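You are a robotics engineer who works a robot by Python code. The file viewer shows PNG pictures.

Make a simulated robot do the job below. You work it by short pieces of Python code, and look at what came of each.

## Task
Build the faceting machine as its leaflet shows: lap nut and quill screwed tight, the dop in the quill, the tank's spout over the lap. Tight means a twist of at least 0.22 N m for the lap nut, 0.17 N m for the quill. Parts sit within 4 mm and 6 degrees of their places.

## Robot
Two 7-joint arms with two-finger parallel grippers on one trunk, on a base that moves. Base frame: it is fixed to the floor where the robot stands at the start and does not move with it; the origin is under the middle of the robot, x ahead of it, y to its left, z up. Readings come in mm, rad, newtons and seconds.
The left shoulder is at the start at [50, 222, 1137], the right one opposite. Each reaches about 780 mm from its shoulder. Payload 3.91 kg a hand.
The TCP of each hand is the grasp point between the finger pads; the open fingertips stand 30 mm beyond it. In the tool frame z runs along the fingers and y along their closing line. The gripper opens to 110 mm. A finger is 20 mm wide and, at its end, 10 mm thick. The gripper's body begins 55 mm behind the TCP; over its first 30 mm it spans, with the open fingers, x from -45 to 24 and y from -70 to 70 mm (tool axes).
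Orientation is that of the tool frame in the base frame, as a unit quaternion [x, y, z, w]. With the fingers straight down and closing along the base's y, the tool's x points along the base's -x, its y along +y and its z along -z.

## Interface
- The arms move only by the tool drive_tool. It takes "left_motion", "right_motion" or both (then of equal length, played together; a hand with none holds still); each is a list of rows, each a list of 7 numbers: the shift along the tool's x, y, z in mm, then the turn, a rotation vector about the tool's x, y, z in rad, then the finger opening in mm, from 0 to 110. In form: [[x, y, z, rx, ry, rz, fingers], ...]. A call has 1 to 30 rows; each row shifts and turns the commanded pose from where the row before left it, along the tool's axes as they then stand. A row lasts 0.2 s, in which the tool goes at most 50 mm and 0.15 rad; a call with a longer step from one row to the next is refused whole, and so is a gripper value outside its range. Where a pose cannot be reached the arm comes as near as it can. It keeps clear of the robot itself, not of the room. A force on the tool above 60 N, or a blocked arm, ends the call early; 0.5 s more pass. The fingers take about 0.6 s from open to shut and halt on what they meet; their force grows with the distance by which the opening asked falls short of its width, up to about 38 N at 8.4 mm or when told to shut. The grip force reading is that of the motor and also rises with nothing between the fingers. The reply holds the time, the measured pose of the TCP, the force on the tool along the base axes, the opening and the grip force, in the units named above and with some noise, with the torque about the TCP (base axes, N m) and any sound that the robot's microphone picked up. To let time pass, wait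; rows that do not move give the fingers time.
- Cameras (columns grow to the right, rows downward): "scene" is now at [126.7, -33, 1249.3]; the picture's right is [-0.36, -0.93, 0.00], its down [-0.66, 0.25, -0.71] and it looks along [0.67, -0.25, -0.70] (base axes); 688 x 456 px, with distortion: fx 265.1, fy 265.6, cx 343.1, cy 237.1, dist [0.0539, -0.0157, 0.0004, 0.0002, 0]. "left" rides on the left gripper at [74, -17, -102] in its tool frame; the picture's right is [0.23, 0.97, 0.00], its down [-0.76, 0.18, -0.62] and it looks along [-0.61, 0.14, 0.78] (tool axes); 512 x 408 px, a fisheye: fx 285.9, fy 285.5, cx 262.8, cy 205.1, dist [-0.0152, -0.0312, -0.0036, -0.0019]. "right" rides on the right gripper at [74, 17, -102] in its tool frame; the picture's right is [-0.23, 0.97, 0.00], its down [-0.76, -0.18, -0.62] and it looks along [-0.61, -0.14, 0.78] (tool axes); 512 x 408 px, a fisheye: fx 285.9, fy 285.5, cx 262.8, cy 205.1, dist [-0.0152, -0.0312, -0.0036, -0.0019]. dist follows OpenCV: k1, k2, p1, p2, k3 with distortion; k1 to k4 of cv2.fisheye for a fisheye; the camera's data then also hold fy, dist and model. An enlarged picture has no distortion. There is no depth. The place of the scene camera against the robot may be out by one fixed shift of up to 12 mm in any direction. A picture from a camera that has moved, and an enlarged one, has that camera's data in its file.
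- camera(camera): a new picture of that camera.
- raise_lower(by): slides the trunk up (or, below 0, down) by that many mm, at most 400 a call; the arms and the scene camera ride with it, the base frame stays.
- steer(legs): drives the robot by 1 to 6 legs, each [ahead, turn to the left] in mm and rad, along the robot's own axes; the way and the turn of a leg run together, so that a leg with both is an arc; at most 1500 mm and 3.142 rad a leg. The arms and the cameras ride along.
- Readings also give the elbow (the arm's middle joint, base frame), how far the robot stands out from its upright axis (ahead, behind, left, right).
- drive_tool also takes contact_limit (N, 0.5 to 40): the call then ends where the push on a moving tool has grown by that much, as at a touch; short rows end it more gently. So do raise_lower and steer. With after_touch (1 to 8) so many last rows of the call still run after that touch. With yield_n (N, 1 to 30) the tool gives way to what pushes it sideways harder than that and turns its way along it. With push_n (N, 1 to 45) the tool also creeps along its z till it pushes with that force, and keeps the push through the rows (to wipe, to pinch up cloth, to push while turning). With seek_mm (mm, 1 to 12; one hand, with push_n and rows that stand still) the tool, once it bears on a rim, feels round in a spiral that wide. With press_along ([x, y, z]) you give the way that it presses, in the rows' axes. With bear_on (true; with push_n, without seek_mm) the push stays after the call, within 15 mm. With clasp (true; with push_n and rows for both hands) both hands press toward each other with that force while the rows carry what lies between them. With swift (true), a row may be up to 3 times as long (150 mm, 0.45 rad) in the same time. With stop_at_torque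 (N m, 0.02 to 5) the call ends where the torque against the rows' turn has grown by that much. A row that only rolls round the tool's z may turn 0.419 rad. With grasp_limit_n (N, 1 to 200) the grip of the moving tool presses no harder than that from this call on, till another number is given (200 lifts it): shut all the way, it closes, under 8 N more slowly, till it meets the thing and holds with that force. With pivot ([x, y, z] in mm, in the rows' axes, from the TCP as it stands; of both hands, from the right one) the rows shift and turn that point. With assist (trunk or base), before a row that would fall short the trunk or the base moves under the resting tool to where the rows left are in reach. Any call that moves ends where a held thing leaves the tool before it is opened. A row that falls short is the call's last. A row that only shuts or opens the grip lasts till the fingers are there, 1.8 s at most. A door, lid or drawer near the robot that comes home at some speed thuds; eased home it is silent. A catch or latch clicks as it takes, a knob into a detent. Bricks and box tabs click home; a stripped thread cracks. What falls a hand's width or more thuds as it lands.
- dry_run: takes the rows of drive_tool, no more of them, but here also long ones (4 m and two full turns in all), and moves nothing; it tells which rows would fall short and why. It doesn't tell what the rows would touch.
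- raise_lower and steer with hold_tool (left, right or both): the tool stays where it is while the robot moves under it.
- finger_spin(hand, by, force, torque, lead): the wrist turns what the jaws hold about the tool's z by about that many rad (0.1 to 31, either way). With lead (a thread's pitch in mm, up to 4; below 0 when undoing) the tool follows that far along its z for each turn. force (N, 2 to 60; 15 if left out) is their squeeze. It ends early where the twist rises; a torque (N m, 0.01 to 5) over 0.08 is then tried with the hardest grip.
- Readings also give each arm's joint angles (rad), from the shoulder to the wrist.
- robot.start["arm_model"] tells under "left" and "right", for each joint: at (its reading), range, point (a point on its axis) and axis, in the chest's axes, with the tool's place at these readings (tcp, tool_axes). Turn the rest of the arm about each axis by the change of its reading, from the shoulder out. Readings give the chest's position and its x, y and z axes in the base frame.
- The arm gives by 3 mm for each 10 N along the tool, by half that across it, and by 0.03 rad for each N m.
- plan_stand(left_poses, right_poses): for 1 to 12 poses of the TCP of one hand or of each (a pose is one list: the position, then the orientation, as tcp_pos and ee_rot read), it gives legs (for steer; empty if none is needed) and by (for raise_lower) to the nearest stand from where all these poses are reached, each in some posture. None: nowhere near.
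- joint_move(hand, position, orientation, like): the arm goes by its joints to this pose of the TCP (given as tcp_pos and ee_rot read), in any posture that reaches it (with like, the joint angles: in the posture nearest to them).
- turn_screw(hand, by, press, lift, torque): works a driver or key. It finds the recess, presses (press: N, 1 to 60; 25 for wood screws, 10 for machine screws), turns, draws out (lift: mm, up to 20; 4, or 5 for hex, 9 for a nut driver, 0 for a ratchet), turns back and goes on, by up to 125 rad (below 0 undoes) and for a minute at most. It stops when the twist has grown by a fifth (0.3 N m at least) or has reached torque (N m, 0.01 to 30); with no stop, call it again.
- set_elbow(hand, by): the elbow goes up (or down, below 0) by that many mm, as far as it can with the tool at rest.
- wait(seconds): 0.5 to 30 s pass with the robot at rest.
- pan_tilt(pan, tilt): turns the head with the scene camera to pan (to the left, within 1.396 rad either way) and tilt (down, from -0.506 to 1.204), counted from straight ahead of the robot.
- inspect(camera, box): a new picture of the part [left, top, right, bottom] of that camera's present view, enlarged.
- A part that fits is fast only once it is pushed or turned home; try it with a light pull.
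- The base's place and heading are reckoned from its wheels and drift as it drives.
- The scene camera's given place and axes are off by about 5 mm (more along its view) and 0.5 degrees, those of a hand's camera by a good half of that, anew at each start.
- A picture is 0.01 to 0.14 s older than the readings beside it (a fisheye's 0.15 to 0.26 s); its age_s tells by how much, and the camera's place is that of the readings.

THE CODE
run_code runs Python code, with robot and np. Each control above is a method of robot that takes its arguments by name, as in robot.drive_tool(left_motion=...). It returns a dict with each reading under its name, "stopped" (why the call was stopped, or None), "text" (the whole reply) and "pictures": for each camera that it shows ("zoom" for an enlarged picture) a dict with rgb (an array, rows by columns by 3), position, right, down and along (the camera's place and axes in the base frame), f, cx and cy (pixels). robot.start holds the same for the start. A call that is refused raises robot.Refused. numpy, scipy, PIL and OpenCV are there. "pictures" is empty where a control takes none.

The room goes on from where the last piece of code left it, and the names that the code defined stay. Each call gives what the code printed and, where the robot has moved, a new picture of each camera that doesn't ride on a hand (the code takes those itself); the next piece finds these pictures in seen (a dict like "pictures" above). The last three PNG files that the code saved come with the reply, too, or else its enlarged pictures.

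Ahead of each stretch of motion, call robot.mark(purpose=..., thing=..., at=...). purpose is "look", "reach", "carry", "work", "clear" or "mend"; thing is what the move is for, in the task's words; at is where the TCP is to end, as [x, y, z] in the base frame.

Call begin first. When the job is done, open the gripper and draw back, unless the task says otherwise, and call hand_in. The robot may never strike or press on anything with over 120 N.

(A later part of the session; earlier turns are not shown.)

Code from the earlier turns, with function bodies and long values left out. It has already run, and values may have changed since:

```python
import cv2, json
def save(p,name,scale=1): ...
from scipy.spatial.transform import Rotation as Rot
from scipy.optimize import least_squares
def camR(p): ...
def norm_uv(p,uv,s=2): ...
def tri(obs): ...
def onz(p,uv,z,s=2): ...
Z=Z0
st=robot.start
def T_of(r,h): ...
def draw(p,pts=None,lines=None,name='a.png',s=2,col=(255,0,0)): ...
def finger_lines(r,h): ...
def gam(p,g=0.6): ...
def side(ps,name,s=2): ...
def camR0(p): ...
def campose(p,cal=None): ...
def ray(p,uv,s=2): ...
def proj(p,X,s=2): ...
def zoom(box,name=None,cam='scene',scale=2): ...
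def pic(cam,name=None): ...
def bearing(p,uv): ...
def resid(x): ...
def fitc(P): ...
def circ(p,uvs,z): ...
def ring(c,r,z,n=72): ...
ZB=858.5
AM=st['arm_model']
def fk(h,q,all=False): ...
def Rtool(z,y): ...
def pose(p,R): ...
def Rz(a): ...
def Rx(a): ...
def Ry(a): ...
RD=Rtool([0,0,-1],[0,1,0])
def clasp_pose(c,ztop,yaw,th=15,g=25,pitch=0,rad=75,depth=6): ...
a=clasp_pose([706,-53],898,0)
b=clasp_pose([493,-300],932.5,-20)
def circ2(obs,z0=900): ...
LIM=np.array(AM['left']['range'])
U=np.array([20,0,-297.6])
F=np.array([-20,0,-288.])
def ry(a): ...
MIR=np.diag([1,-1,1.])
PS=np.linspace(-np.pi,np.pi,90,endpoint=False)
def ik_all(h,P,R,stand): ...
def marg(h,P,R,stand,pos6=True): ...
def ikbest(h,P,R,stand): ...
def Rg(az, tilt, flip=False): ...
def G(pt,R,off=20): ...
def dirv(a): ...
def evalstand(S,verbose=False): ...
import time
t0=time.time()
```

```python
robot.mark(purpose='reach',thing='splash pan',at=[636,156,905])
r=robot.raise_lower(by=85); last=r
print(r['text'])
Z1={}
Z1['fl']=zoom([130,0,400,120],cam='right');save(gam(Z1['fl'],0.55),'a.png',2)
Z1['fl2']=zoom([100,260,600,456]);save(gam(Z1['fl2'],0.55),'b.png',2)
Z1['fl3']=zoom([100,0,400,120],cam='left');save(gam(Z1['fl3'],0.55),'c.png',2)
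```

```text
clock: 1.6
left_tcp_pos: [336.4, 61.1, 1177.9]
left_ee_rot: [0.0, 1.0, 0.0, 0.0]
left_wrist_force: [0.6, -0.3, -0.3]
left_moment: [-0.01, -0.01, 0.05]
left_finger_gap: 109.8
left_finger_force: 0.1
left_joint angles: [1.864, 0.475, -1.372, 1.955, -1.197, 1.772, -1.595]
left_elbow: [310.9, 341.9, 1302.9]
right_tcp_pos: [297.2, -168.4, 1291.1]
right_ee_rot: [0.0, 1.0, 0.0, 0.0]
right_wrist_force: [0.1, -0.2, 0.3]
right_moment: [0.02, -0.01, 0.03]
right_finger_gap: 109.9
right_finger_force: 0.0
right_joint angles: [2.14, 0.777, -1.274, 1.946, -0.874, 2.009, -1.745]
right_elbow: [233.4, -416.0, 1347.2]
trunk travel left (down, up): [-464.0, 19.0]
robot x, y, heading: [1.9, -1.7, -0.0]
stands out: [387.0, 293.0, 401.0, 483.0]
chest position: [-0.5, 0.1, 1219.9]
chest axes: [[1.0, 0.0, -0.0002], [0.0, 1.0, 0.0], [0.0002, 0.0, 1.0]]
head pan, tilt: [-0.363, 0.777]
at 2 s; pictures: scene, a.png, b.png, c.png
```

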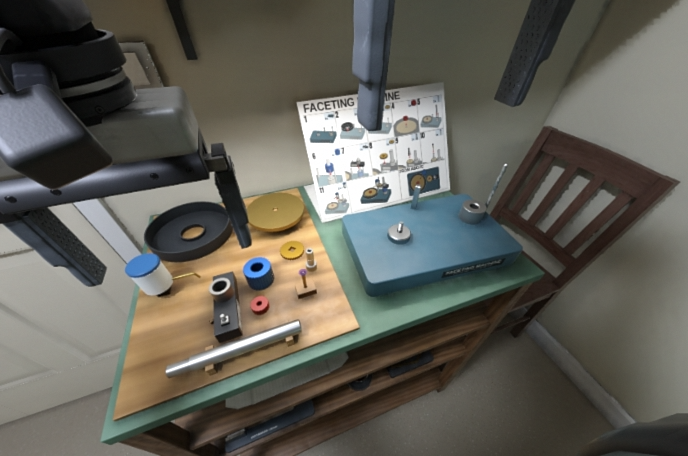

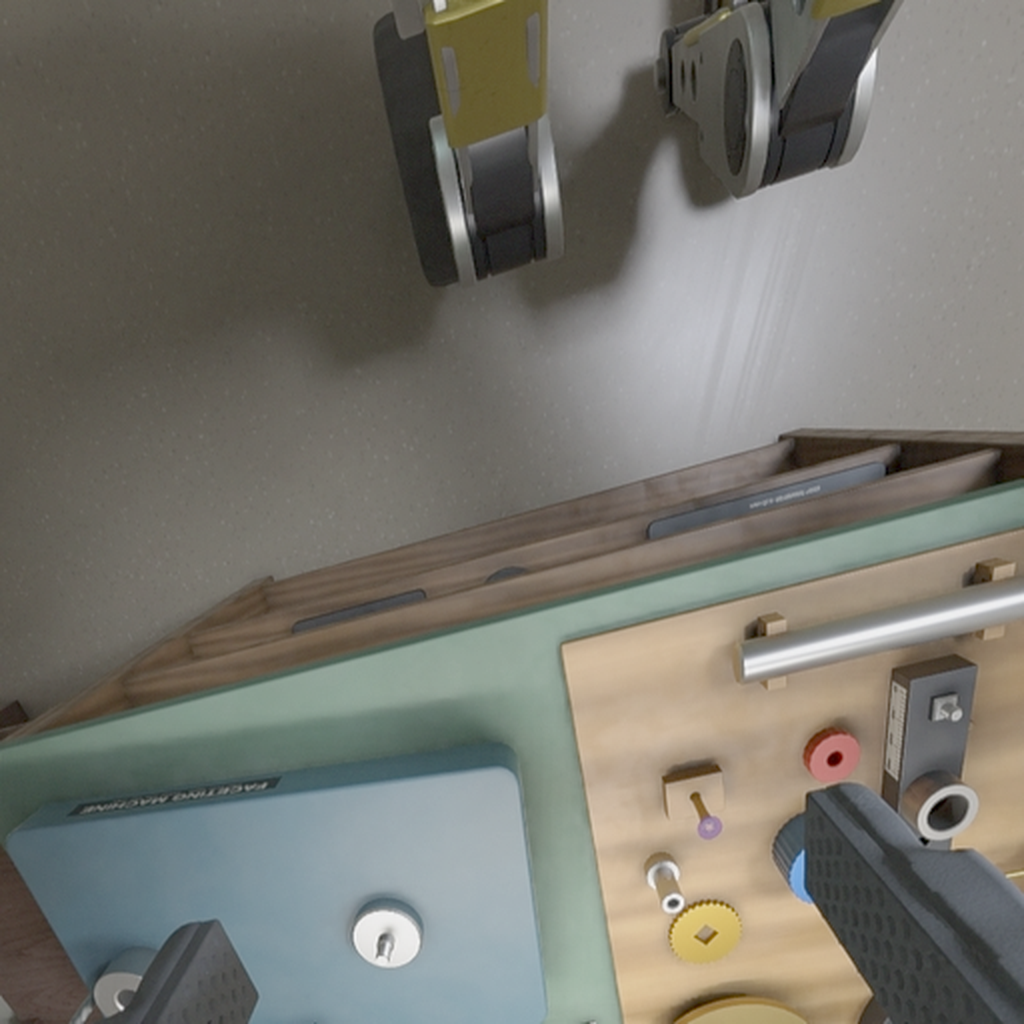

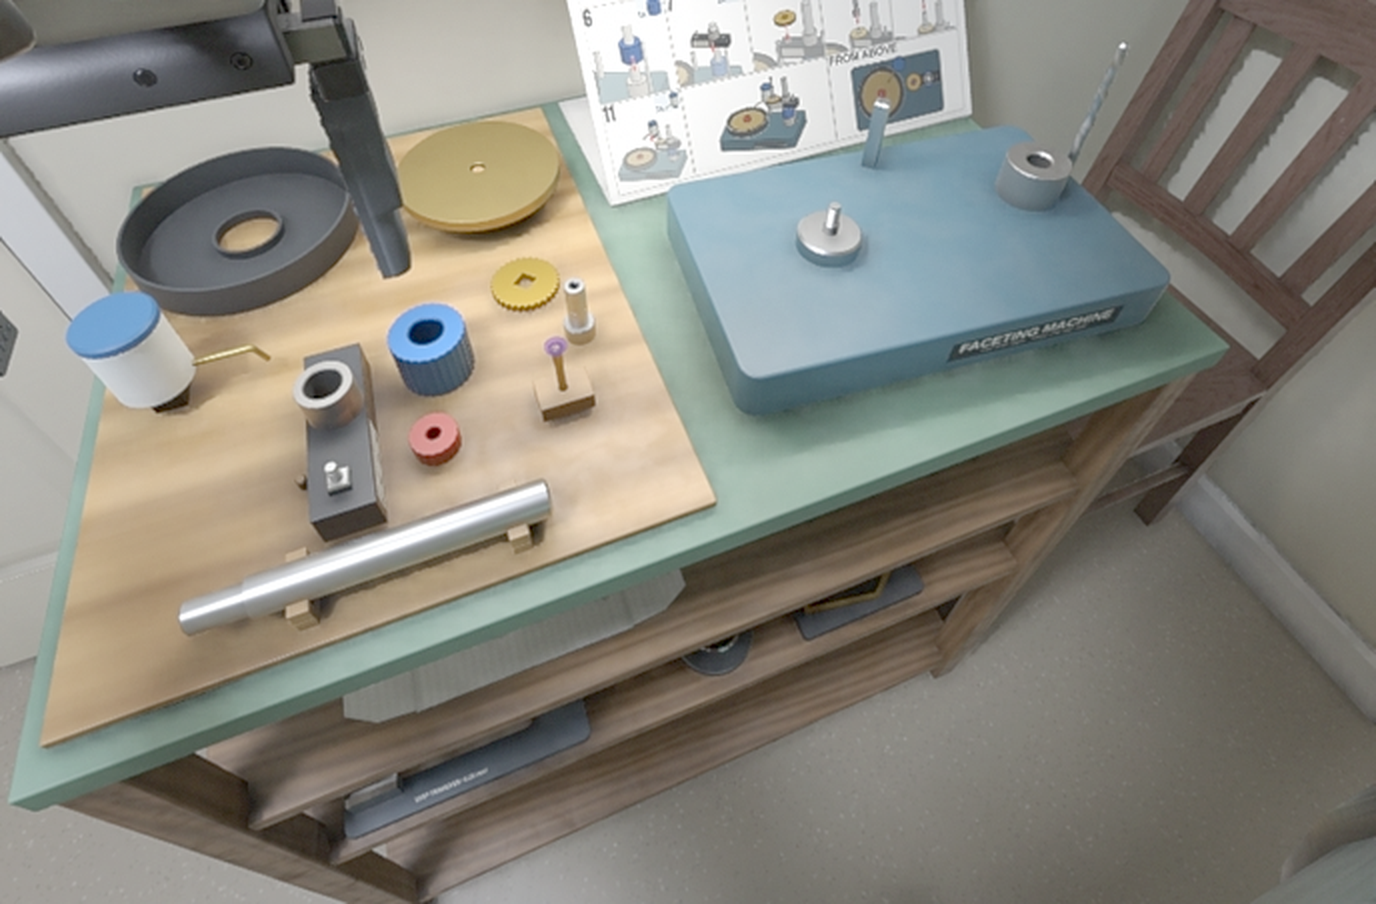

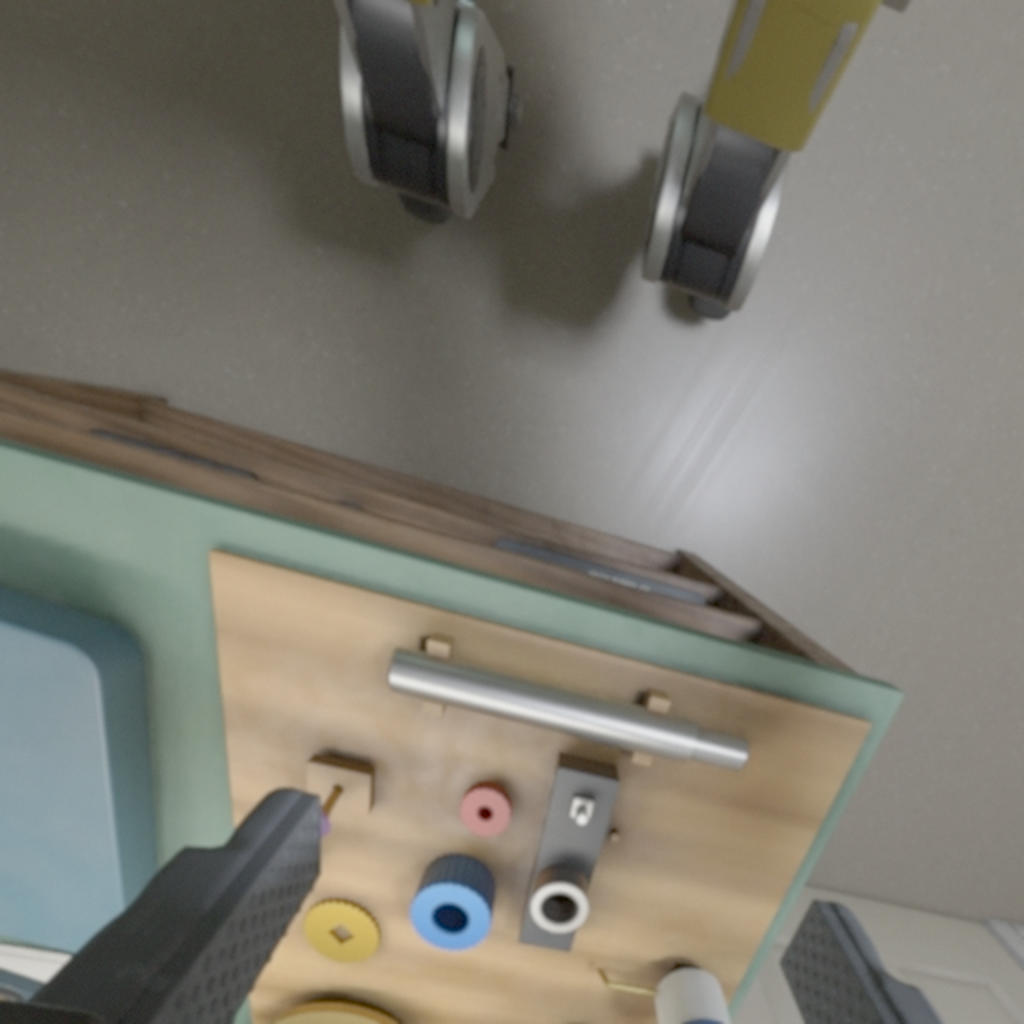

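```python
print('kneeR',tri([(Z1['fl'],(510,268)),(Z1['fl3'],(408,193))]))
print('kneeL',tri([(Z1['fl'],(800,178)),(Z1['fl3'],(696,292))]))
print('wheelR',tri([(Z1['fl'],(440,286)),(Z1['fl3'],(425,220))]), onz(Z1['fl3'],(708,318),125))
print('thighL',tri([(Z1['fl'],(812,17)),(Z1['fl3'],(710,118))]))
for u in [(0,742),(1024,478)]: print(onz(Z1['fl'],u,853))
for u in [(0,440),(903,692)]: print(onz(Z1['fl3'],u,853))
Z1['a']=zoom([130,185,320,275],'a.png'); Z1['b']=zoom([380,155,520,255],'b.png'); Z1['c']=zoom([325,100,405,175],'c.png')
```

```text
kneeR (array([ 129.33, -121.6 ,  482.26]), array([1.45, 1.45]))
kneeL (array([129.84, 120.76, 481.81]), array([0.39, 0.39]))
wheelR (array([  71.75, -197.16,    9.06]), array([1.14, 1.14])) [ 88.05 178.47 125.  ]
thighL (array([ 71.8 ,  91.3 , 599.49]), array([0.67, 0.67]))
[ 318.26 -535.48  853.  ]
[319.64 136.38 853.  ]
[ 321.19 -238.24  853.  ]
[324.93 268.95 853.  ]
at 2 s; pictures: a.png, b.png, c.png
```

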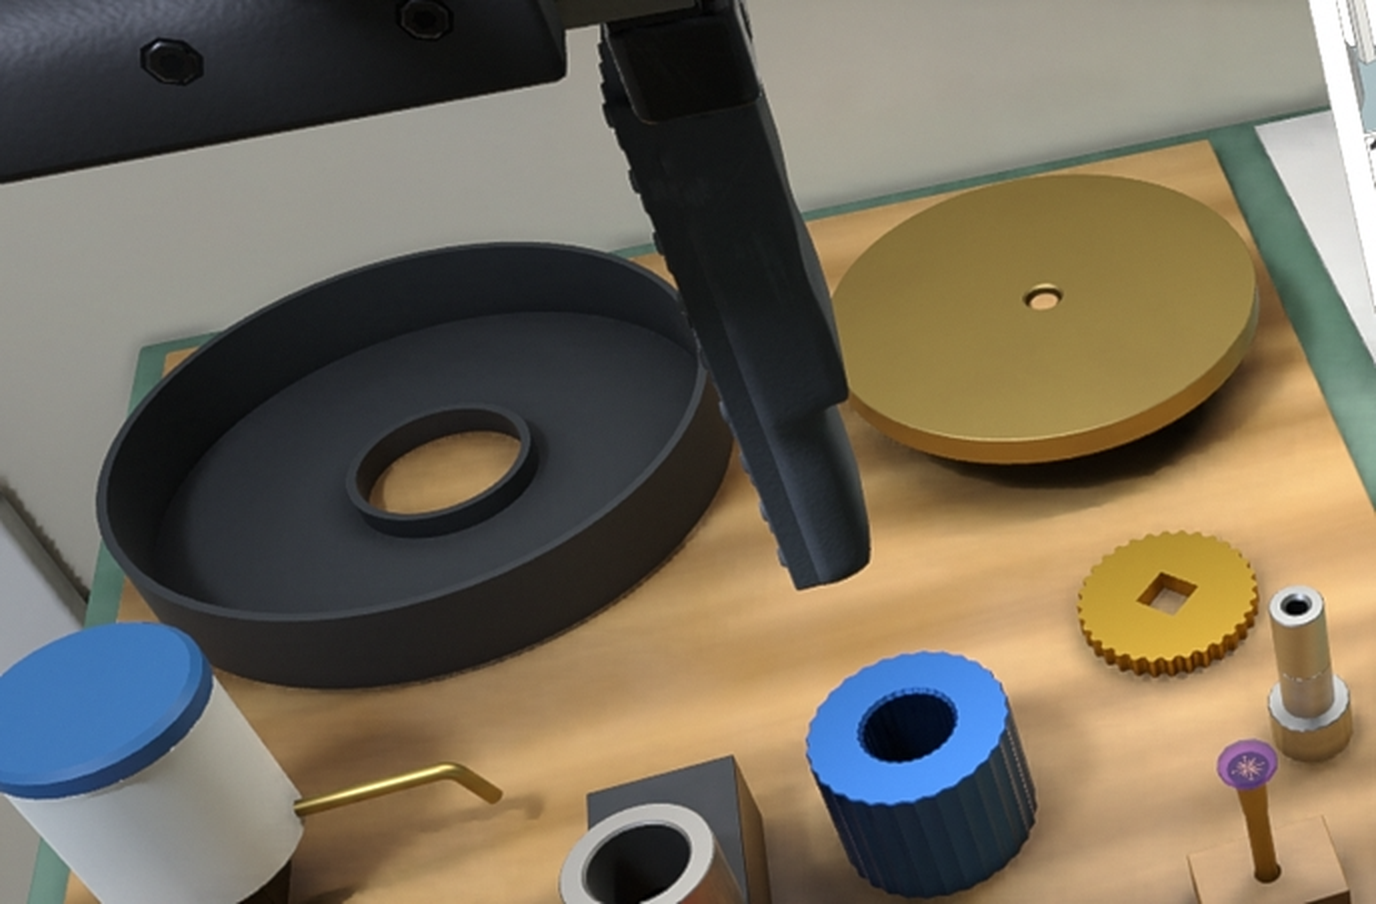

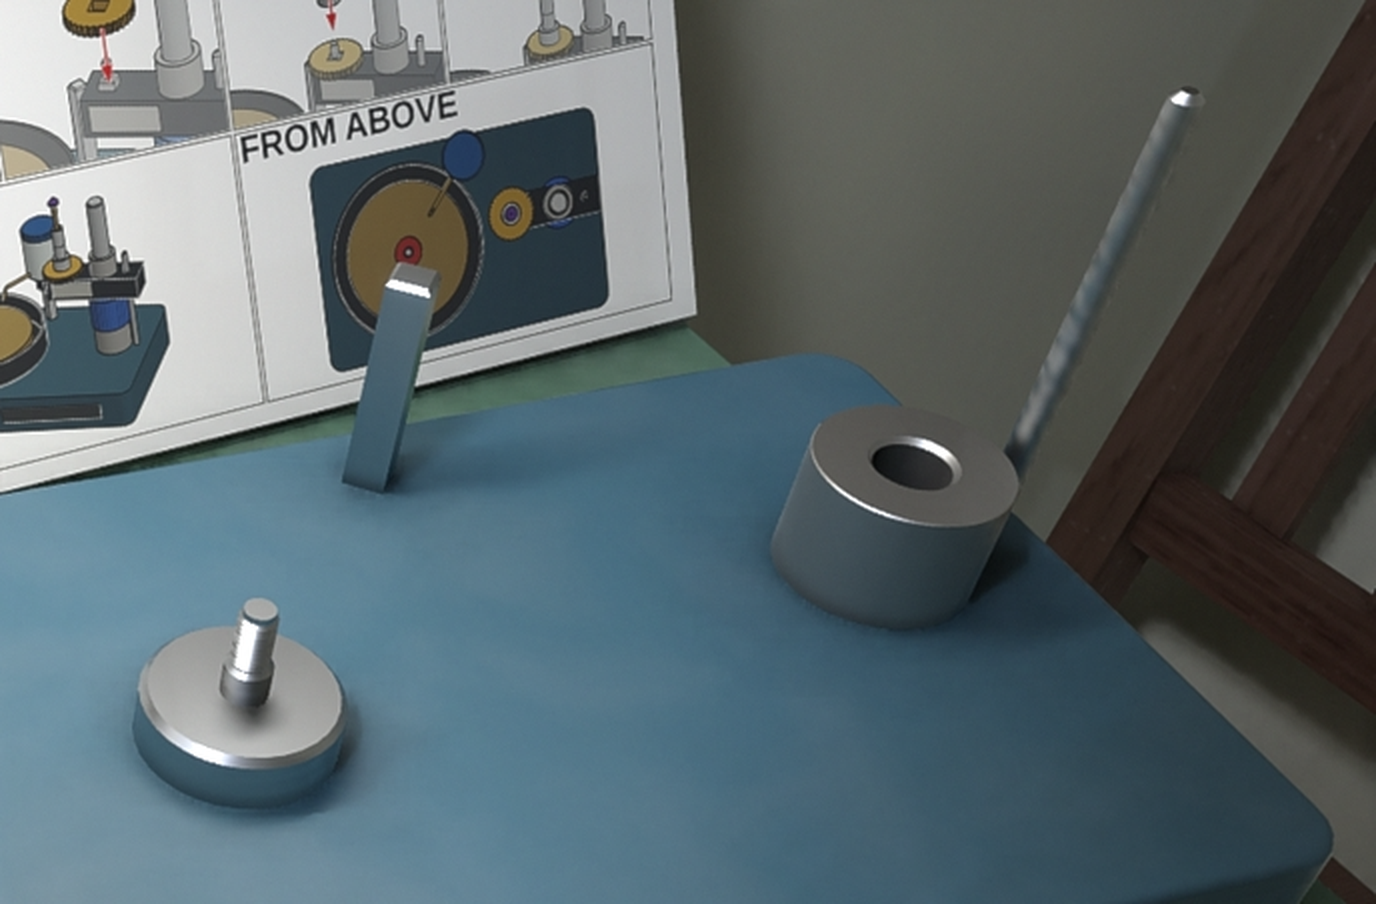

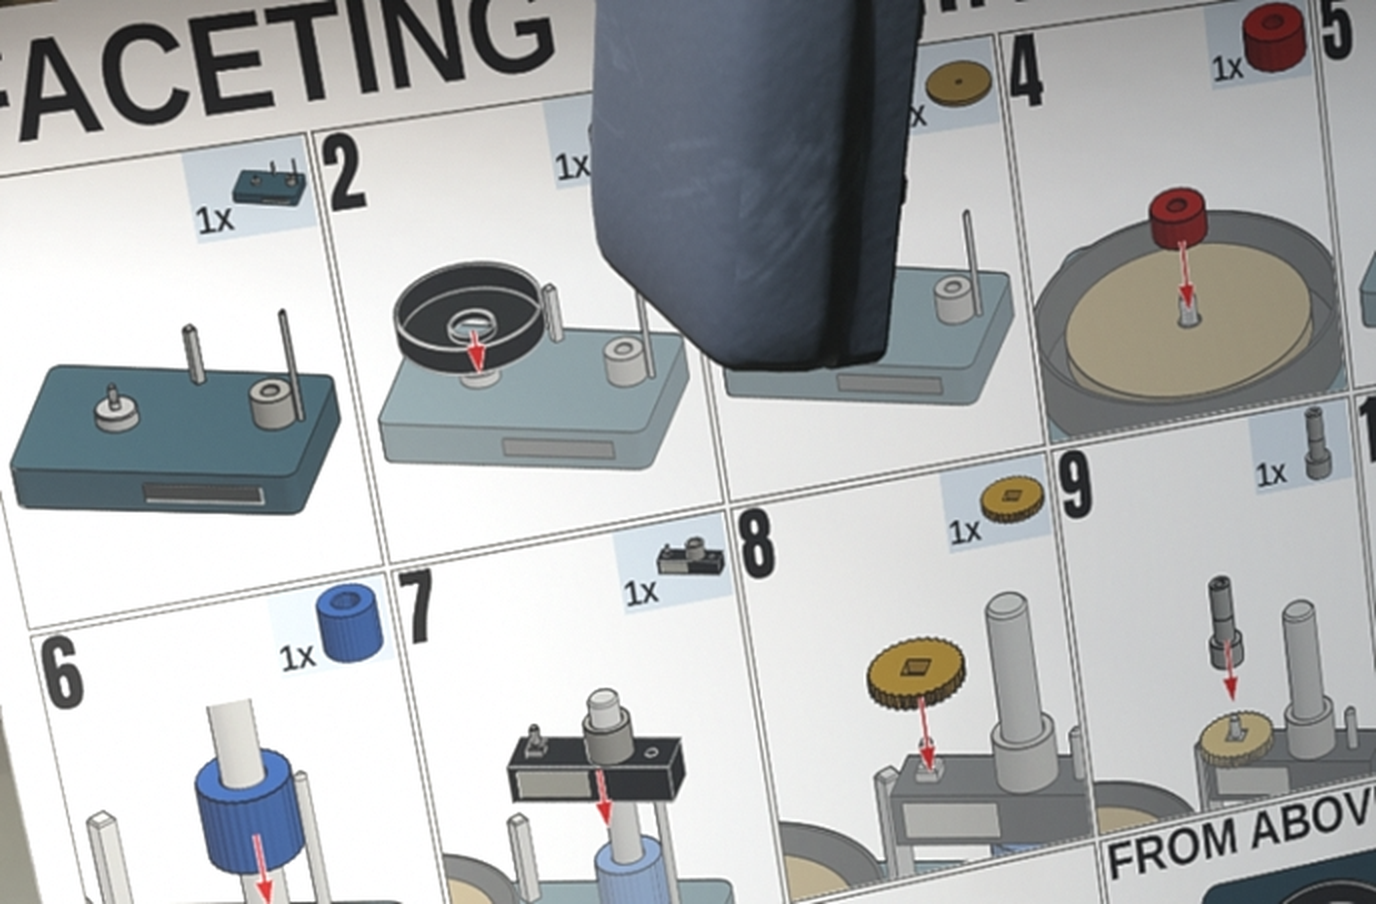

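```python
print('lap hole',tri([(Z['b'],(574,153)),(Z1['a'],(1043,296))]))
print('rod',tri([(Z['f'],(942,94)),(Z1['b'],(1188,91))]))
print('spindle',tri([(Z['e'],(610,516)),(Z1['b'],(260,609)),(Z['r2'],(436,479)),(Z1['fl'],(382,958))]))
print('socket',tri([(Z['f'],(582,600)),(Z1['b'],(916,462)),(Z1['fl'],(127,998))]))
def evalstand2(S):
    out={}
    for p in (0,10):
        out['lap%d'%p]=max((min(marg(h,*clasp_pose([706,-53],898,y,pitch=p)[h],S) for h in('left','right')),y) for y in range(-40,20,5))
    out['lapP']=max((min(marg(h,*clasp_pose([493,-300],932,y)[h],S) for h in('left','right')),y) for y in range(-40,20,5))
    def vert(h,pt): return max(marg(h,*G(pt,Rg(a,0)),S) for a in (0,120,240))
    for k,a,b in (('nut',[453,29,869],[493,-300,945]),('quill',[515,-94,900],[497,-434,1090]),('pan',[636,156,880],[460,-212,930])):
        out[k]=max((min(vert(h,a),vert(h,b)),h) for h in ('left','right'))
    out['head']=max((min(marg(h,*G([452,88,876],Rg(180,t,f)),S),marg(h,*G([494,-460,1140],Rg(84,t,f)),S),marg(h,*G([494,-460,1003],Rg(84,t,f)),S)),h,t,f) for h in('left','right') for t,f in ((45,False),(35,False)))
    out['tank']=max((min(marg(h,*G([563,208,930],Rg(a,t)),S),marg(h,*G([572,-387,1030],Rg(a-142,t)),S)),h,a,t) for h in('left','right') for a in range(200,360,15) for t in (0,20,40,60))
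    return out
for S in [(121,-15,-14,1220),(130,-15,-14,1220),(130,-12,-10,1220),(130,-35,-10,1220),(125,-20,-18,1220),(135,-50,-8,1220)]:
    o=evalstand2(S); print(S,{k:(round(float(v[0]),2),)+tuple(v[1:]) for k,v in o.items()})
```

```text
lap hole (array([716.64, -54.04, 891.91]), array([0.05, 0.05]))
rod (array([ 486.73, -529.07, 1047.23]), array([0.13, 0.13]))
spindle (array([ 493.86, -300.93,  949.46]), array([0.2 , 0.41, 0.05, 0.25]))
socket (array([ 489.29, -496.44,  943.58]), array([0.85, 0.8 , 1.53]))
(121, -15, -14, 1220) {'lap0': (0.24, -15), 'lap10': (0.44, -10), 'lapP': (0.43, -10), 'nut': (0.28, 'right'), 'quill': (0.49, 'right'), 'pan': (0.31, 'left'), 'head': (0.17, 'right', 45, False), 'tank': (0.29, 'left', 230, 60)}
(130, -15, -14, 1220) {'lap0': (0.31, -15), 'lap10': (0.47, -10), 'lapP': (0.43, -10), 'nut': (0.29, 'right'), 'quill': (0.47, 'right'), 'pan': (0.31, 'left'), 'head': (0.17, 'right', 45, False), 'tank': (0.3, 'left', 230, 60)}
(130, -12, -10, 1220) {'lap0': (0.39, -10), 'lap10': (0.54, -5), 'lapP': (0.33, -5), 'nut': (0.37, 'right'), 'quill': (0.41, 'right'), 'pan': (0.21, 'left'), 'head': (0.19, 'right', 45, False), 'tank': (0.27, 'right', 260, 60)}
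(130, -35, -10, 1220) {'lap0': (0.37, -10), 'lap10': (0.53, -5), 'lapP': (0.41, -5), 'nut': (0.29, 'right'), 'quill': (0.45, 'right'), 'pan': (0.3, 'left'), 'head': (0.15, 'right', 45, False), 'tank': (0.27, 'left', 230, 60)}
(125, -20, -18, 1220) {'lap0': (0.25, -40), 'lap10': (0.33, -15), 'lapP': (0.53, -15), 'nut': (0.19, 'right'), 'quill': (0.5, 'right'), 'pan': (0.42, 'left'), 'head': (0.13, 'right', 45, False), 'tank': (0.29, 'left', 230, 60)}
(135, -50, -8, 1220) {'lap0': (0.41, -5), 'lap10': (0.57, -5), 'lapP': (0.42, -5), 'nut': (0.28, 'right'), 'quill': (0.43, 'right'), 'pan': (0.3, 'left'), 'head': (0.12, 'right', 45, False), 'tank': (0.29, 'left', 245, 60)}
at 2 s; pictures: none, as the robot has not moved
```

```python
robot.mark(purpose='reach',thing='splash pan',at=[636,156,905])
r=robot.steer(legs=[[134,-0.21]]); last=r
print(r['text'])
```

```text
clock: 4.6
left_tcp_pos: [373.1, 41.4, 1178.5]
left_ee_rot: [0.027, 1.0, 0.0, 0.0]
left_wrist_force: [-0.8, -0.5, -0.6]
left_moment: [0.01, -0.02, 0.0]
left_finger_gap: 109.8
left_finger_force: 0.1
left_joint angles: [1.866, 0.473, -1.37, 1.955, -1.196, 1.772, -1.595]
left_elbow: [360.8, 320.6, 1305.4]
right_tcp_pos: [320.0, -185.1, 1291.8]
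right_ee_rot: [0.028, 1.0, 0.001, 0.0]
right_wrist_force: [0.5, 0.4, -0.2]
right_moment: [0.0, 0.02, 0.01]
right_finger_gap: 109.9
right_finger_force: 0.1
right_joint angles: [2.142, 0.777, -1.272, 1.944, -0.874, 2.011, -1.745]
right_elbow: [245.1, -431.3, 1346.0]
trunk travel left (down, up): [-463.0, 20.0]
robot x, y, heading: [34.1, 1.2, -0.053]
stands out: [387.0, 293.0, 401.0, 483.0]
chest position: [32.6, 0.1, 1219.9]
chest axes: [[0.9985, -0.055, 0.0], [0.055, 0.9985, 0.0], [0.0, 0.0, 1.0]]
head pan, tilt: [-0.363, 0.777]
stops so far: 1
stopped in leg 1: the robot was blocked (the scanner: something stands in the base's way); the commanded pose is now the measured one
at 5 s; pictures: scene
```

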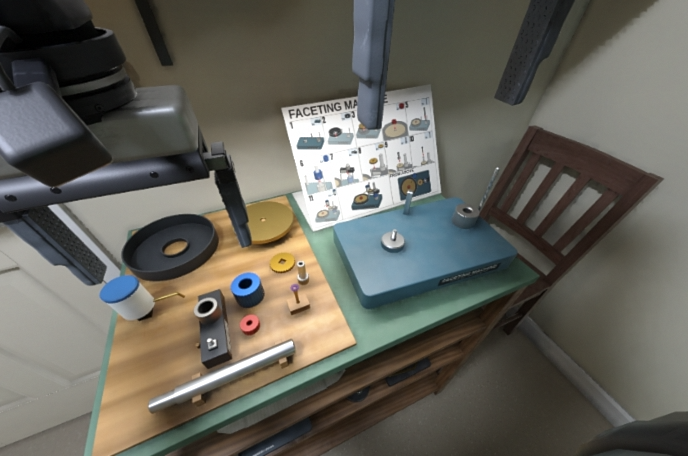

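```python
def onplane(p,uv,p0,n):
    o,d=ray(p,uv); n=np.array(n,float); return o+d*((np.array(p0)-o)@n)/(d@n)
t=np.array([336.2,60.6,1178.2])
for u in [(835,582),(862,570),(870,545),(864,505),(850,450),(838,412),(848,398),(835,300),(803,220),(775,130)]:
    print(u,[RD.T@(onplane(Z1['a'],u,t+[dx,0,0],[1,0,0])-t) for dx in (-8,8)])
t,Rt=T_of(st,'right')
for u in [(1000,568),(1022,555),(1040,515),(1065,450),(1095,375),(1120,343),(1153,325),(1190,245),(1225,145),(1298,5)]:
    print(u,[Rt.T@(onplane(Z['f2'],u,t+[dx,0,0],[1,0,0])-t) for dx in (-8,-6)])
for x_ in (600,650,680,720):
    print(x_,robot.plan_stand(left_poses=[pose([x_,156,905],RD)])['text'].replace('\n',' '),'|',robot.plan_stand(left_poses=[pose([x_,156,905],RD)],right_poses=[pose([x_,-200,905],RD)])['text'].replace('\n',' '))
for S in [(34,0,-3,1220),(34,0,-8,1220),(34,0,-12,1220),(34,0,-16,1220),(34,0,-8,1150),(34,0,-12,1150)]:
    o=evalstand2(S)
    for p in (20,30,40):
        o['lap%d'%p]=max((min(marg(h,*clasp_pose([716,-54],892,y,pitch=p,th=0,g=0,rad=100)[h],S) for h in('left','right')),y) for y in range(-40,20,5))
        o['lapP%d'%p]=max((min(marg(h,*clasp_pose([493,-300],932,y,pitch=p,th=0,g=0,rad=100)[h],S) for h in('left','right')),y) for y in range(-60,20,5))
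    print(S,{k:(round(float(v[0]),2),)+tuple(v[1:]) for k,v in o.items()})
```

```text
(835, 582) [array([  8.  , -61.06,  31.56]), array([ -8.  , -59.13,  46.67])]
(862, 570) [array([  8.  , -64.76,  30.64]), array([ -8.  , -63.12,  45.68])]
(870, 545) [array([  8.  , -66.73,  26.65]), array([ -8.  , -65.25,  41.37])]
(864, 505) [array([  8.  , -67.62,  19.63]), array([ -8.  , -66.21,  33.79])]
(850, 450) [array([  8.  , -68.14,  10.18]), array([ -8.  , -66.78,  23.59])]
(838, 412) [array([  8.  , -68.23,   3.85]), array([ -8.  , -66.87,  16.75])]
(848, 398) [array([  8.  , -69.86,   2.07]), array([ -8.  , -68.63,  14.83])]
(835, 300) [array([  8.  , -71.91, -12.61]), array([ -8.  , -70.85,  -1.02])]
(803, 220) [array([  8.  , -71.26, -24.31]), array([ -8.  , -70.14, -13.65])]
(775, 130) [array([  8.  , -71.36, -36.32]), array([ -8.  , -70.25, -26.63])]
(1000, 568) [array([  8.  , -63.62,  30.58]), array([  6.  , -66.19,  31.52])]
(1022, 555) [array([  8.  , -67.01,  29.16]), array([  6.  , -69.62,  30.08])]
(1040, 515) [array([  8.  , -67.14,  23.68]), array([  6.  , -69.76,  24.54])]
(1065, 450) [array([  8.  , -66.51,  15.1 ]), array([  6.  , -69.12,  15.85])]
(1095, 375) [array([  8.  , -66.05,   5.82]), array([  6.  , -68.65,   6.46])]
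(1120, 343) [array([  8.  , -68.16,   2.21]), array([  6.  , -70.79,   2.81])]
(1153, 325) [array([  8.  , -72.92,   0.48]), array([  6.  , -75.6 ,   1.05])]
(1190, 245) [array([  8.  , -73.15,  -8.46]), array([  6.  , -75.84,  -8.  ])]
(1225, 145) [array([  8.  , -71.44, -18.96]), array([  6.  , -74.11, -18.62])]
(1298, 5) [array([  8.  , -73.28, -32.19]), array([  6.  , -75.97, -32.02])]
600 legs: [[-75.0, 0.0], [0.0, -0.524]] by: -100.0 | legs: [] by: -100.0
650 legs: [[0.0, -0.785], [-106.1, 0.0], [0.0, -0.262]] by: -100.0 | legs: None by: None
680 legs: [[0.0, -0.785], [-106.1, 0.0], [0.0, -0.262]] by: -100.0 | legs: None by: None
720 legs: [[0.0, 1.429], [530.3, 0.0], [0.0, -3.0]] by: -100.0 | legs: None by: None
(34, 0, -3, 1220) {'lap0': (-1.0, 15), 'lap10': (-1.0, 15), 'lapP': (0.04, 15), 'nut': (0.47, 'right'), 'quill': (0.44, 'right'), 'pan': (-0.1, 'left'), 'head': (0.25, 'right', 35, False), 'tank': (0.32, 'right', 245, 60), 'lap20': (-0.11, 0), 'lapP20': (0.07, -20), 'lap30': (0.47, 0), 'lapP30': (0.17, -30), 'lap40': (0.6, -5), 'lapP40': (0.25, -40)}
(34, 0, -8, 1220) {'lap0': (-1.0, 15), 'lap10': (-1.0, 15), 'lapP': (0.19, 15), 'nut': (0.35, 'right'), 'quill': (0.46, 'right'), 'pan': (0.06, 'left'), 'head': (0.24, 'right', 35, False), 'tank': (0.2, 'right', 245, 60), 'lap20': (-1.0, 15), 'lapP20': (0.21, -20), 'lap30': (0.42, -15), 'lapP30': (0.3, -35), 'lap40': (0.54, -5), 'lapP40': (0.33, -55)}
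(34, 0, -12, 1220) {'lap0': (-1.0, 15), 'lap10': (-1.0, 15), 'lapP': (0.23, -10), 'nut': (0.26, 'right'), 'quill': (0.48, 'right'), 'pan': (0.18, 'left'), 'head': (0.18, 'right', 35, False), 'tank': (0.1, 'right', 230, 60), 'lap20': (-1.0, 15), 'lapP20': (0.31, -25), 'lap30': (0.28, -20), 'lapP30': (0.4, -35), 'lap40': (0.4, -5), 'lapP40': (0.39, -55)}
(34, 0, -16, 1220) {'lap0': (-1.0, 15), 'lap10': (-1.0, 15), 'lapP': (0.33, -15), 'nut': (0.16, 'right'), 'quill': (0.4, 'right'), 'pan': (0.29, 'left'), 'head': (0.12, 'right', 35, False), 'tank': (0.2, 'left', 260, 60), 'lap20': (-1.0, 15), 'lapP20': (0.42, -25), 'lap30': (-0.03, -30), 'lapP30': (0.5, -40), 'lap40': (0.25, -10), 'lapP40': (0.45, -55)}
(34, 0, -8, 1150) {'lap0': (-1.0, 15), 'lap10': (-1.0, 15), 'lapP': (0.2, 15), 'nut': (0.37, 'right'), 'quill': (0.35, 'right'), 'pan': (0.08, 'left'), 'head': (0.25, 'right', 35, False), 'tank': (0.25, 'right', 245, 60), 'lap20': (0.14, -15), 'lapP20': (0.22, -25), 'lap30': (0.51, -10), 'lapP30': (0.31, -35), 'lap40': (0.61, 0), 'lapP40': (0.32, -20)}
(34, 0, -12, 1150) {'lap0': (-1.0, 15), 'lap10': (-1.0, 15), 'lapP': (0.25, -10), 'nut': (0.28, 'right'), 'quill': (0.39, 'right'), 'pan': (0.2, 'left'), 'head': (0.18, 'right', 35, False), 'tank': (0.15, 'right', 245, 60), 'lap20': (0.06, -25), 'lapP20': (0.33, -25), 'lap30': (0.36, -15), 'lapP30': (0.41, -30), 'lap40': (0.48, -5), 'lapP40': (0.38, -15)}
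at 5 s; pictures: scene
```

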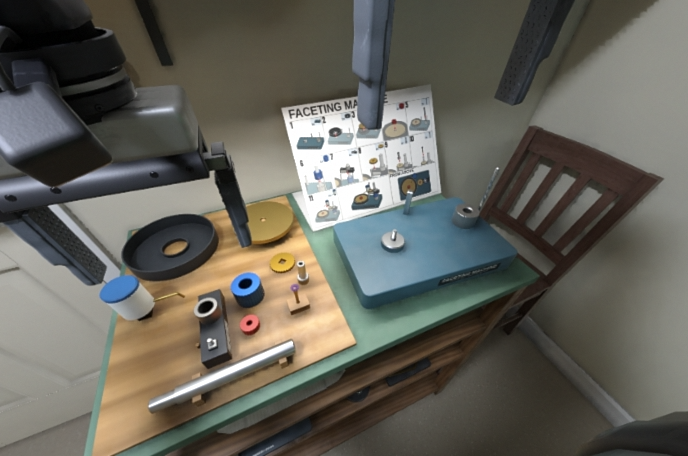

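```python
from scipy.spatial.transform import Slerp
from scipy.ndimage import gaussian_filter1d
STAND=(33.3,0.6,-3.1,1220)
CMD={h:list(T_of(last,h))+[110.] for h in('left','right')}
LOG=[]
def lerp_pose(a,b,s):
    rv=Rot.from_matrix(a[1].T@b[1]).as_rotvec()
    return (a[0]+(np.array(b[0])-a[0])*s, a[1]@Rot.from_rotvec(rv*s).as_matrix(), a[2]+(b[2]-a[2])*s)
def plan(start,wps,v=40,w=0.13,blend=0.5,n=None):
    P=[tuple(start)]
    for x in wps: P.append((np.array(x[0],float),x[1] if x[1] is not None else P[-1][1],x[2] if len(x)>2 and x[2] is not None else P[-1][2]))
    d=[max(np.linalg.norm(b[0]-a[0])/v,Rot.from_matrix(a[1].T@b[1]).magnitude()/w,1e-3) for a,b in zip(P,P[1:])]
    c=np.r_[0,np.cumsum(d)];T=c[-1];N=600
    ss=np.linspace(0,T,N);D=[]
    for s in ss:
        i=min(np.searchsorted(c,s,'right')-1,len(d)-1);p,R,g=lerp_pose(P[i],P[i+1],(s-c[i])/d[i])
        q=Rot.from_matrix(R).as_quat()
        if D and q@D[-1][3:7]<0:q=-q
        D.append(np.r_[p,q,g])
    D=np.array(D)
    if blend>0 and len(wps)>1:
        E=np.r_[2*D[0]-D[:0:-1],D,2*D[-1]-D[-2::-1]]
        D=gaussian_filter1d(E,min(blend/T*N,N/5),axis=0)[N-1:2*N-1]
    if n is None: n=int(np.ceil(T+1.5)) if T>0.5 else (2 if T>0.15 else 1)
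    wgt=np.minimum(1,np.minimum(np.arange(n)+0.75,n-np.arange(n)-0.25)/2.0)
    out=[]
    for s in np.cumsum(wgt)/wgt.sum()*T:
        x=np.array([np.interp(s,ss,D[:,k]) for k in range(8)])
        out.append((x[:3],Rot.from_quat(x[3:7]).as_matrix(),float(np.clip(x[7],0,110))))
    return out
def rows_of(start,path):
    rows=[];p0,R0_=start[0],start[1]
    for p,R,g in path:
        rows.append([float(a) for a in np.r_[R0_.T@(p-p0),Rot.from_matrix(R0_.T@R).as_rotvec(),g]]);p0,R0_=p,R
    return rows
def brief(r,hs=('left','right')):
    for h in hs:
        p,R=T_of(r,h)
        print(h,'tcp',p,'err',p-CMD[h][0],'rot err',np.degrees(Rot.from_matrix(R@CMD[h][1].T).as_rotvec()),'F',r[h+'_wrist_force'],'M',r[h+'_moment'],'gap',r[h+'_finger_gap'],r[h+'_finger_force'],'q',r[h+'_joint angles'],'elb',r[h+'_elbow'])
    skip=('clock','left_','right_','trunk travel','robot x','stands out','chest axes','head pan')
    print('t',r['clock'],' | '.join(l for l in r['text'].split('\n') if not l.startswith(skip) or 'mean' in l))
def run(paths,quiet=False,**kw):
    global last
    n=len(next(iter(paths.values())))
    for i in range(0,n,30):
        args={h+'_motion':rows_of(CMD[h],p[i:i+30]) for h,p in paths.items()}
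        r=robot.drive_tool(**args,**kw); last=r
        for h,p in paths.items(): CMD[h]=list(p[i:i+30][-1])
        if r['stopped'] or i+30>=n:
            if not quiet or r['stopped']: brief(r,paths.keys())
        if r['stopped']:
            for h in paths: CMD[h][:2]=T_of(r,h)
            break
    LOG.append(r['text']); return r
def go(h,wps,v=40,w=0.13,blend=0.5,n=None,**kw):
    return run({h:plan(CMD[h],wps,v,w,blend,n)},**kw)
def plan2(wl,wr,v=40,w=0.13,blend=0.5):
    n=max(len(plan(CMD['left'],wl,v,w,blend)),len(plan(CMD['right'],wr,v,w,blend)))
    return {'left':plan(CMD['left'],wl,v,w,blend,n),'right':plan(CMD['right'],wr,v,w,blend,n)}
def grip(h,g,**kw): return run({h:[(CMD[h][0],CMD[h][1],g)]},**kw)
def dry(**W):
    a={h+'_motion':rows_of(CMD[h],[(np.array(x[0],float),x[1],x[2] if len(x)>2 else CMD[h][2]) for x in w]) for h,w in W.items()}
    return robot.dry_run(**a)['text']
def pan_pose(c,zb,al,tilt,flip=False,sgn=-1):
    R=Rg(al+sgn*90,tilt,flip); return G(np.r_[c[:2],zb+21]+93.5*dirv(al),R,20)
for tilt in (25,35,45):
  for flip in (False,True):
    print(tilt,flip,'pick',[(al,round(marg('left',*pan_pose([730.4,156.5],ZB,al,tilt,flip),STAND),2)) for al in (190,210,230,250)],'place',[(al,round(marg('left',*pan_pose([493.7,-300.8],907,al,tilt,flip),STAND),2)) for al in (120,140,150,160,170,180)])
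print(dry(left=[pan_pose([730.4,156.5],ZB,220,35),pan_pose([600,0],ZB+150,190,35),pan_pose([493.7,-300.8],980,160,35),pan_pose([493.7,-300.8],907,160,35)]))
for c in ('left','right'):
    for i in range(2):
        p=pic(c);print(p['position'],p['along'],T_of(last,c)[1].T@(p['position']-T_of(last,c)[0]))
```

```text
25 False pick [(190, np.float64(0.56)), (210, np.float64(0.7)), (230, np.float64(0.69)), (250, np.float64(0.51))] place [(120, -1), (140, np.float64(0.05)), (150, np.float64(0.07)), (160, np.float64(0.07)), (170, np.float64(0.04)), (180, np.float64(-0.01))]
25 True pick [(190, np.float64(0.56)), (210, np.float64(0.56)), (230, np.float64(0.22)), (250, np.float64(0.26))] place [(120, -1), (140, np.float64(0.05)), (150, np.float64(0.07)), (160, np.float64(0.07)), (170, np.float64(0.04)), (180, np.float64(-0.01))]
35 False pick [(190, np.float64(0.55)), (210, np.float64(0.79)), (230, np.float64(0.84)), (250, np.float64(0.73))] place [(120, -1), (140, np.float64(0.1)), (150, np.float64(0.16)), (160, np.float64(0.17)), (170, np.float64(0.16)), (180, np.float64(0.12))]
35 True pick [(190, np.float64(0.55)), (210, np.float64(0.64)), (230, np.float64(0.26)), (250, np.float64(0.57))] place [(120, -1), (140, np.float64(0.1)), (150, np.float64(0.16)), (160, np.float64(0.17)), (170, np.float64(0.16)), (180, np.float64(0.09))]
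45 False pick [(190, np.float64(0.49)), (210, np.float64(0.82)), (230, np.float64(0.93)), (250, np.float64(0.53))] place [(120, -1), (140, np.float64(0.13)), (150, np.float64(0.22)), (160, np.float64(0.25)), (170, np.float64(0.25)), (180, np.float64(0.22))]
45 True pick [(190, np.float64(0.49)), (210, np.float64(0.8)), (230, np.float64(0.33)), (250, np.float64(0.53))] place [(120, -1), (140, np.float64(0.13)), (150, np.float64(0.22)), (160, np.float64(0.25)), (170, np.float64(0.25)), (180, np.float64(0.16))]
every row is in reach
[ 297.3   26.9 1281.1] [ 0.61  0.11 -0.78] [  74.91  -18.57 -102.6 ]
[ 297.3   26.9 1281.1] [ 0.61  0.11 -0.78] [  74.91  -18.57 -102.6 ]
[ 246.1 -164.2 1394.8] [ 0.6  -0.17 -0.78] [  74.96   16.94 -102.96]
[ 246.1 -164.2 1394.8] [ 0.6  -0.17 -0.78] [  74.96   16.94 -102.96]
at 5 s; pictures: scene
```

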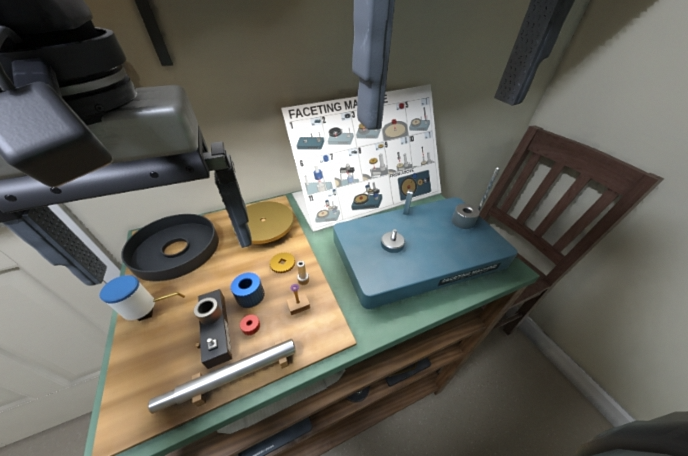

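```python
def mountR(h):
    s=1 if h=='left' else -1
    return camR0({'right':[s*0.2278,0.9737,0],'down':[-0.7617,s*0.1783,-0.6229],'along':[-0.6065,s*0.1419,0.7823]})
MP={'left':np.array([74,-17.3,-102.]),'right':np.array([74,17.3,-102.])}
def tcp_from(p):
    h=p['cam'];R=camR0(p)@mountR(h).T; return np.array(p['position'])-R@MP[h],R
def tcp(h): return tcp_from(pic(h))
for h in ('left','right'):
    p,R=tcp(h);print(p,Rot.from_matrix(R).as_quat()*1000,last[h+'_tcp_pos']);CMD[h][:2]=p,R
Z2={}
Z2['a']=zoom([180,235,330,360],'a.png');Z2['b']=zoom([370,158,515,258],'b.png');Z2['c']=zoom([110,110,370,230],'c.png',cam='right')
```

```text
[ 372.15   40.04 1179.1 ] [ 27.14 999.63  -0.59   0.13] [373.1, 41.4, 1178.5]
[ 319.   -185.48 1292.76] [ 27.79 999.61   0.49  -0.15] [320.0, -185.1, 1291.8]
at 5 s; pictures: a.png, b.png, c.png
```

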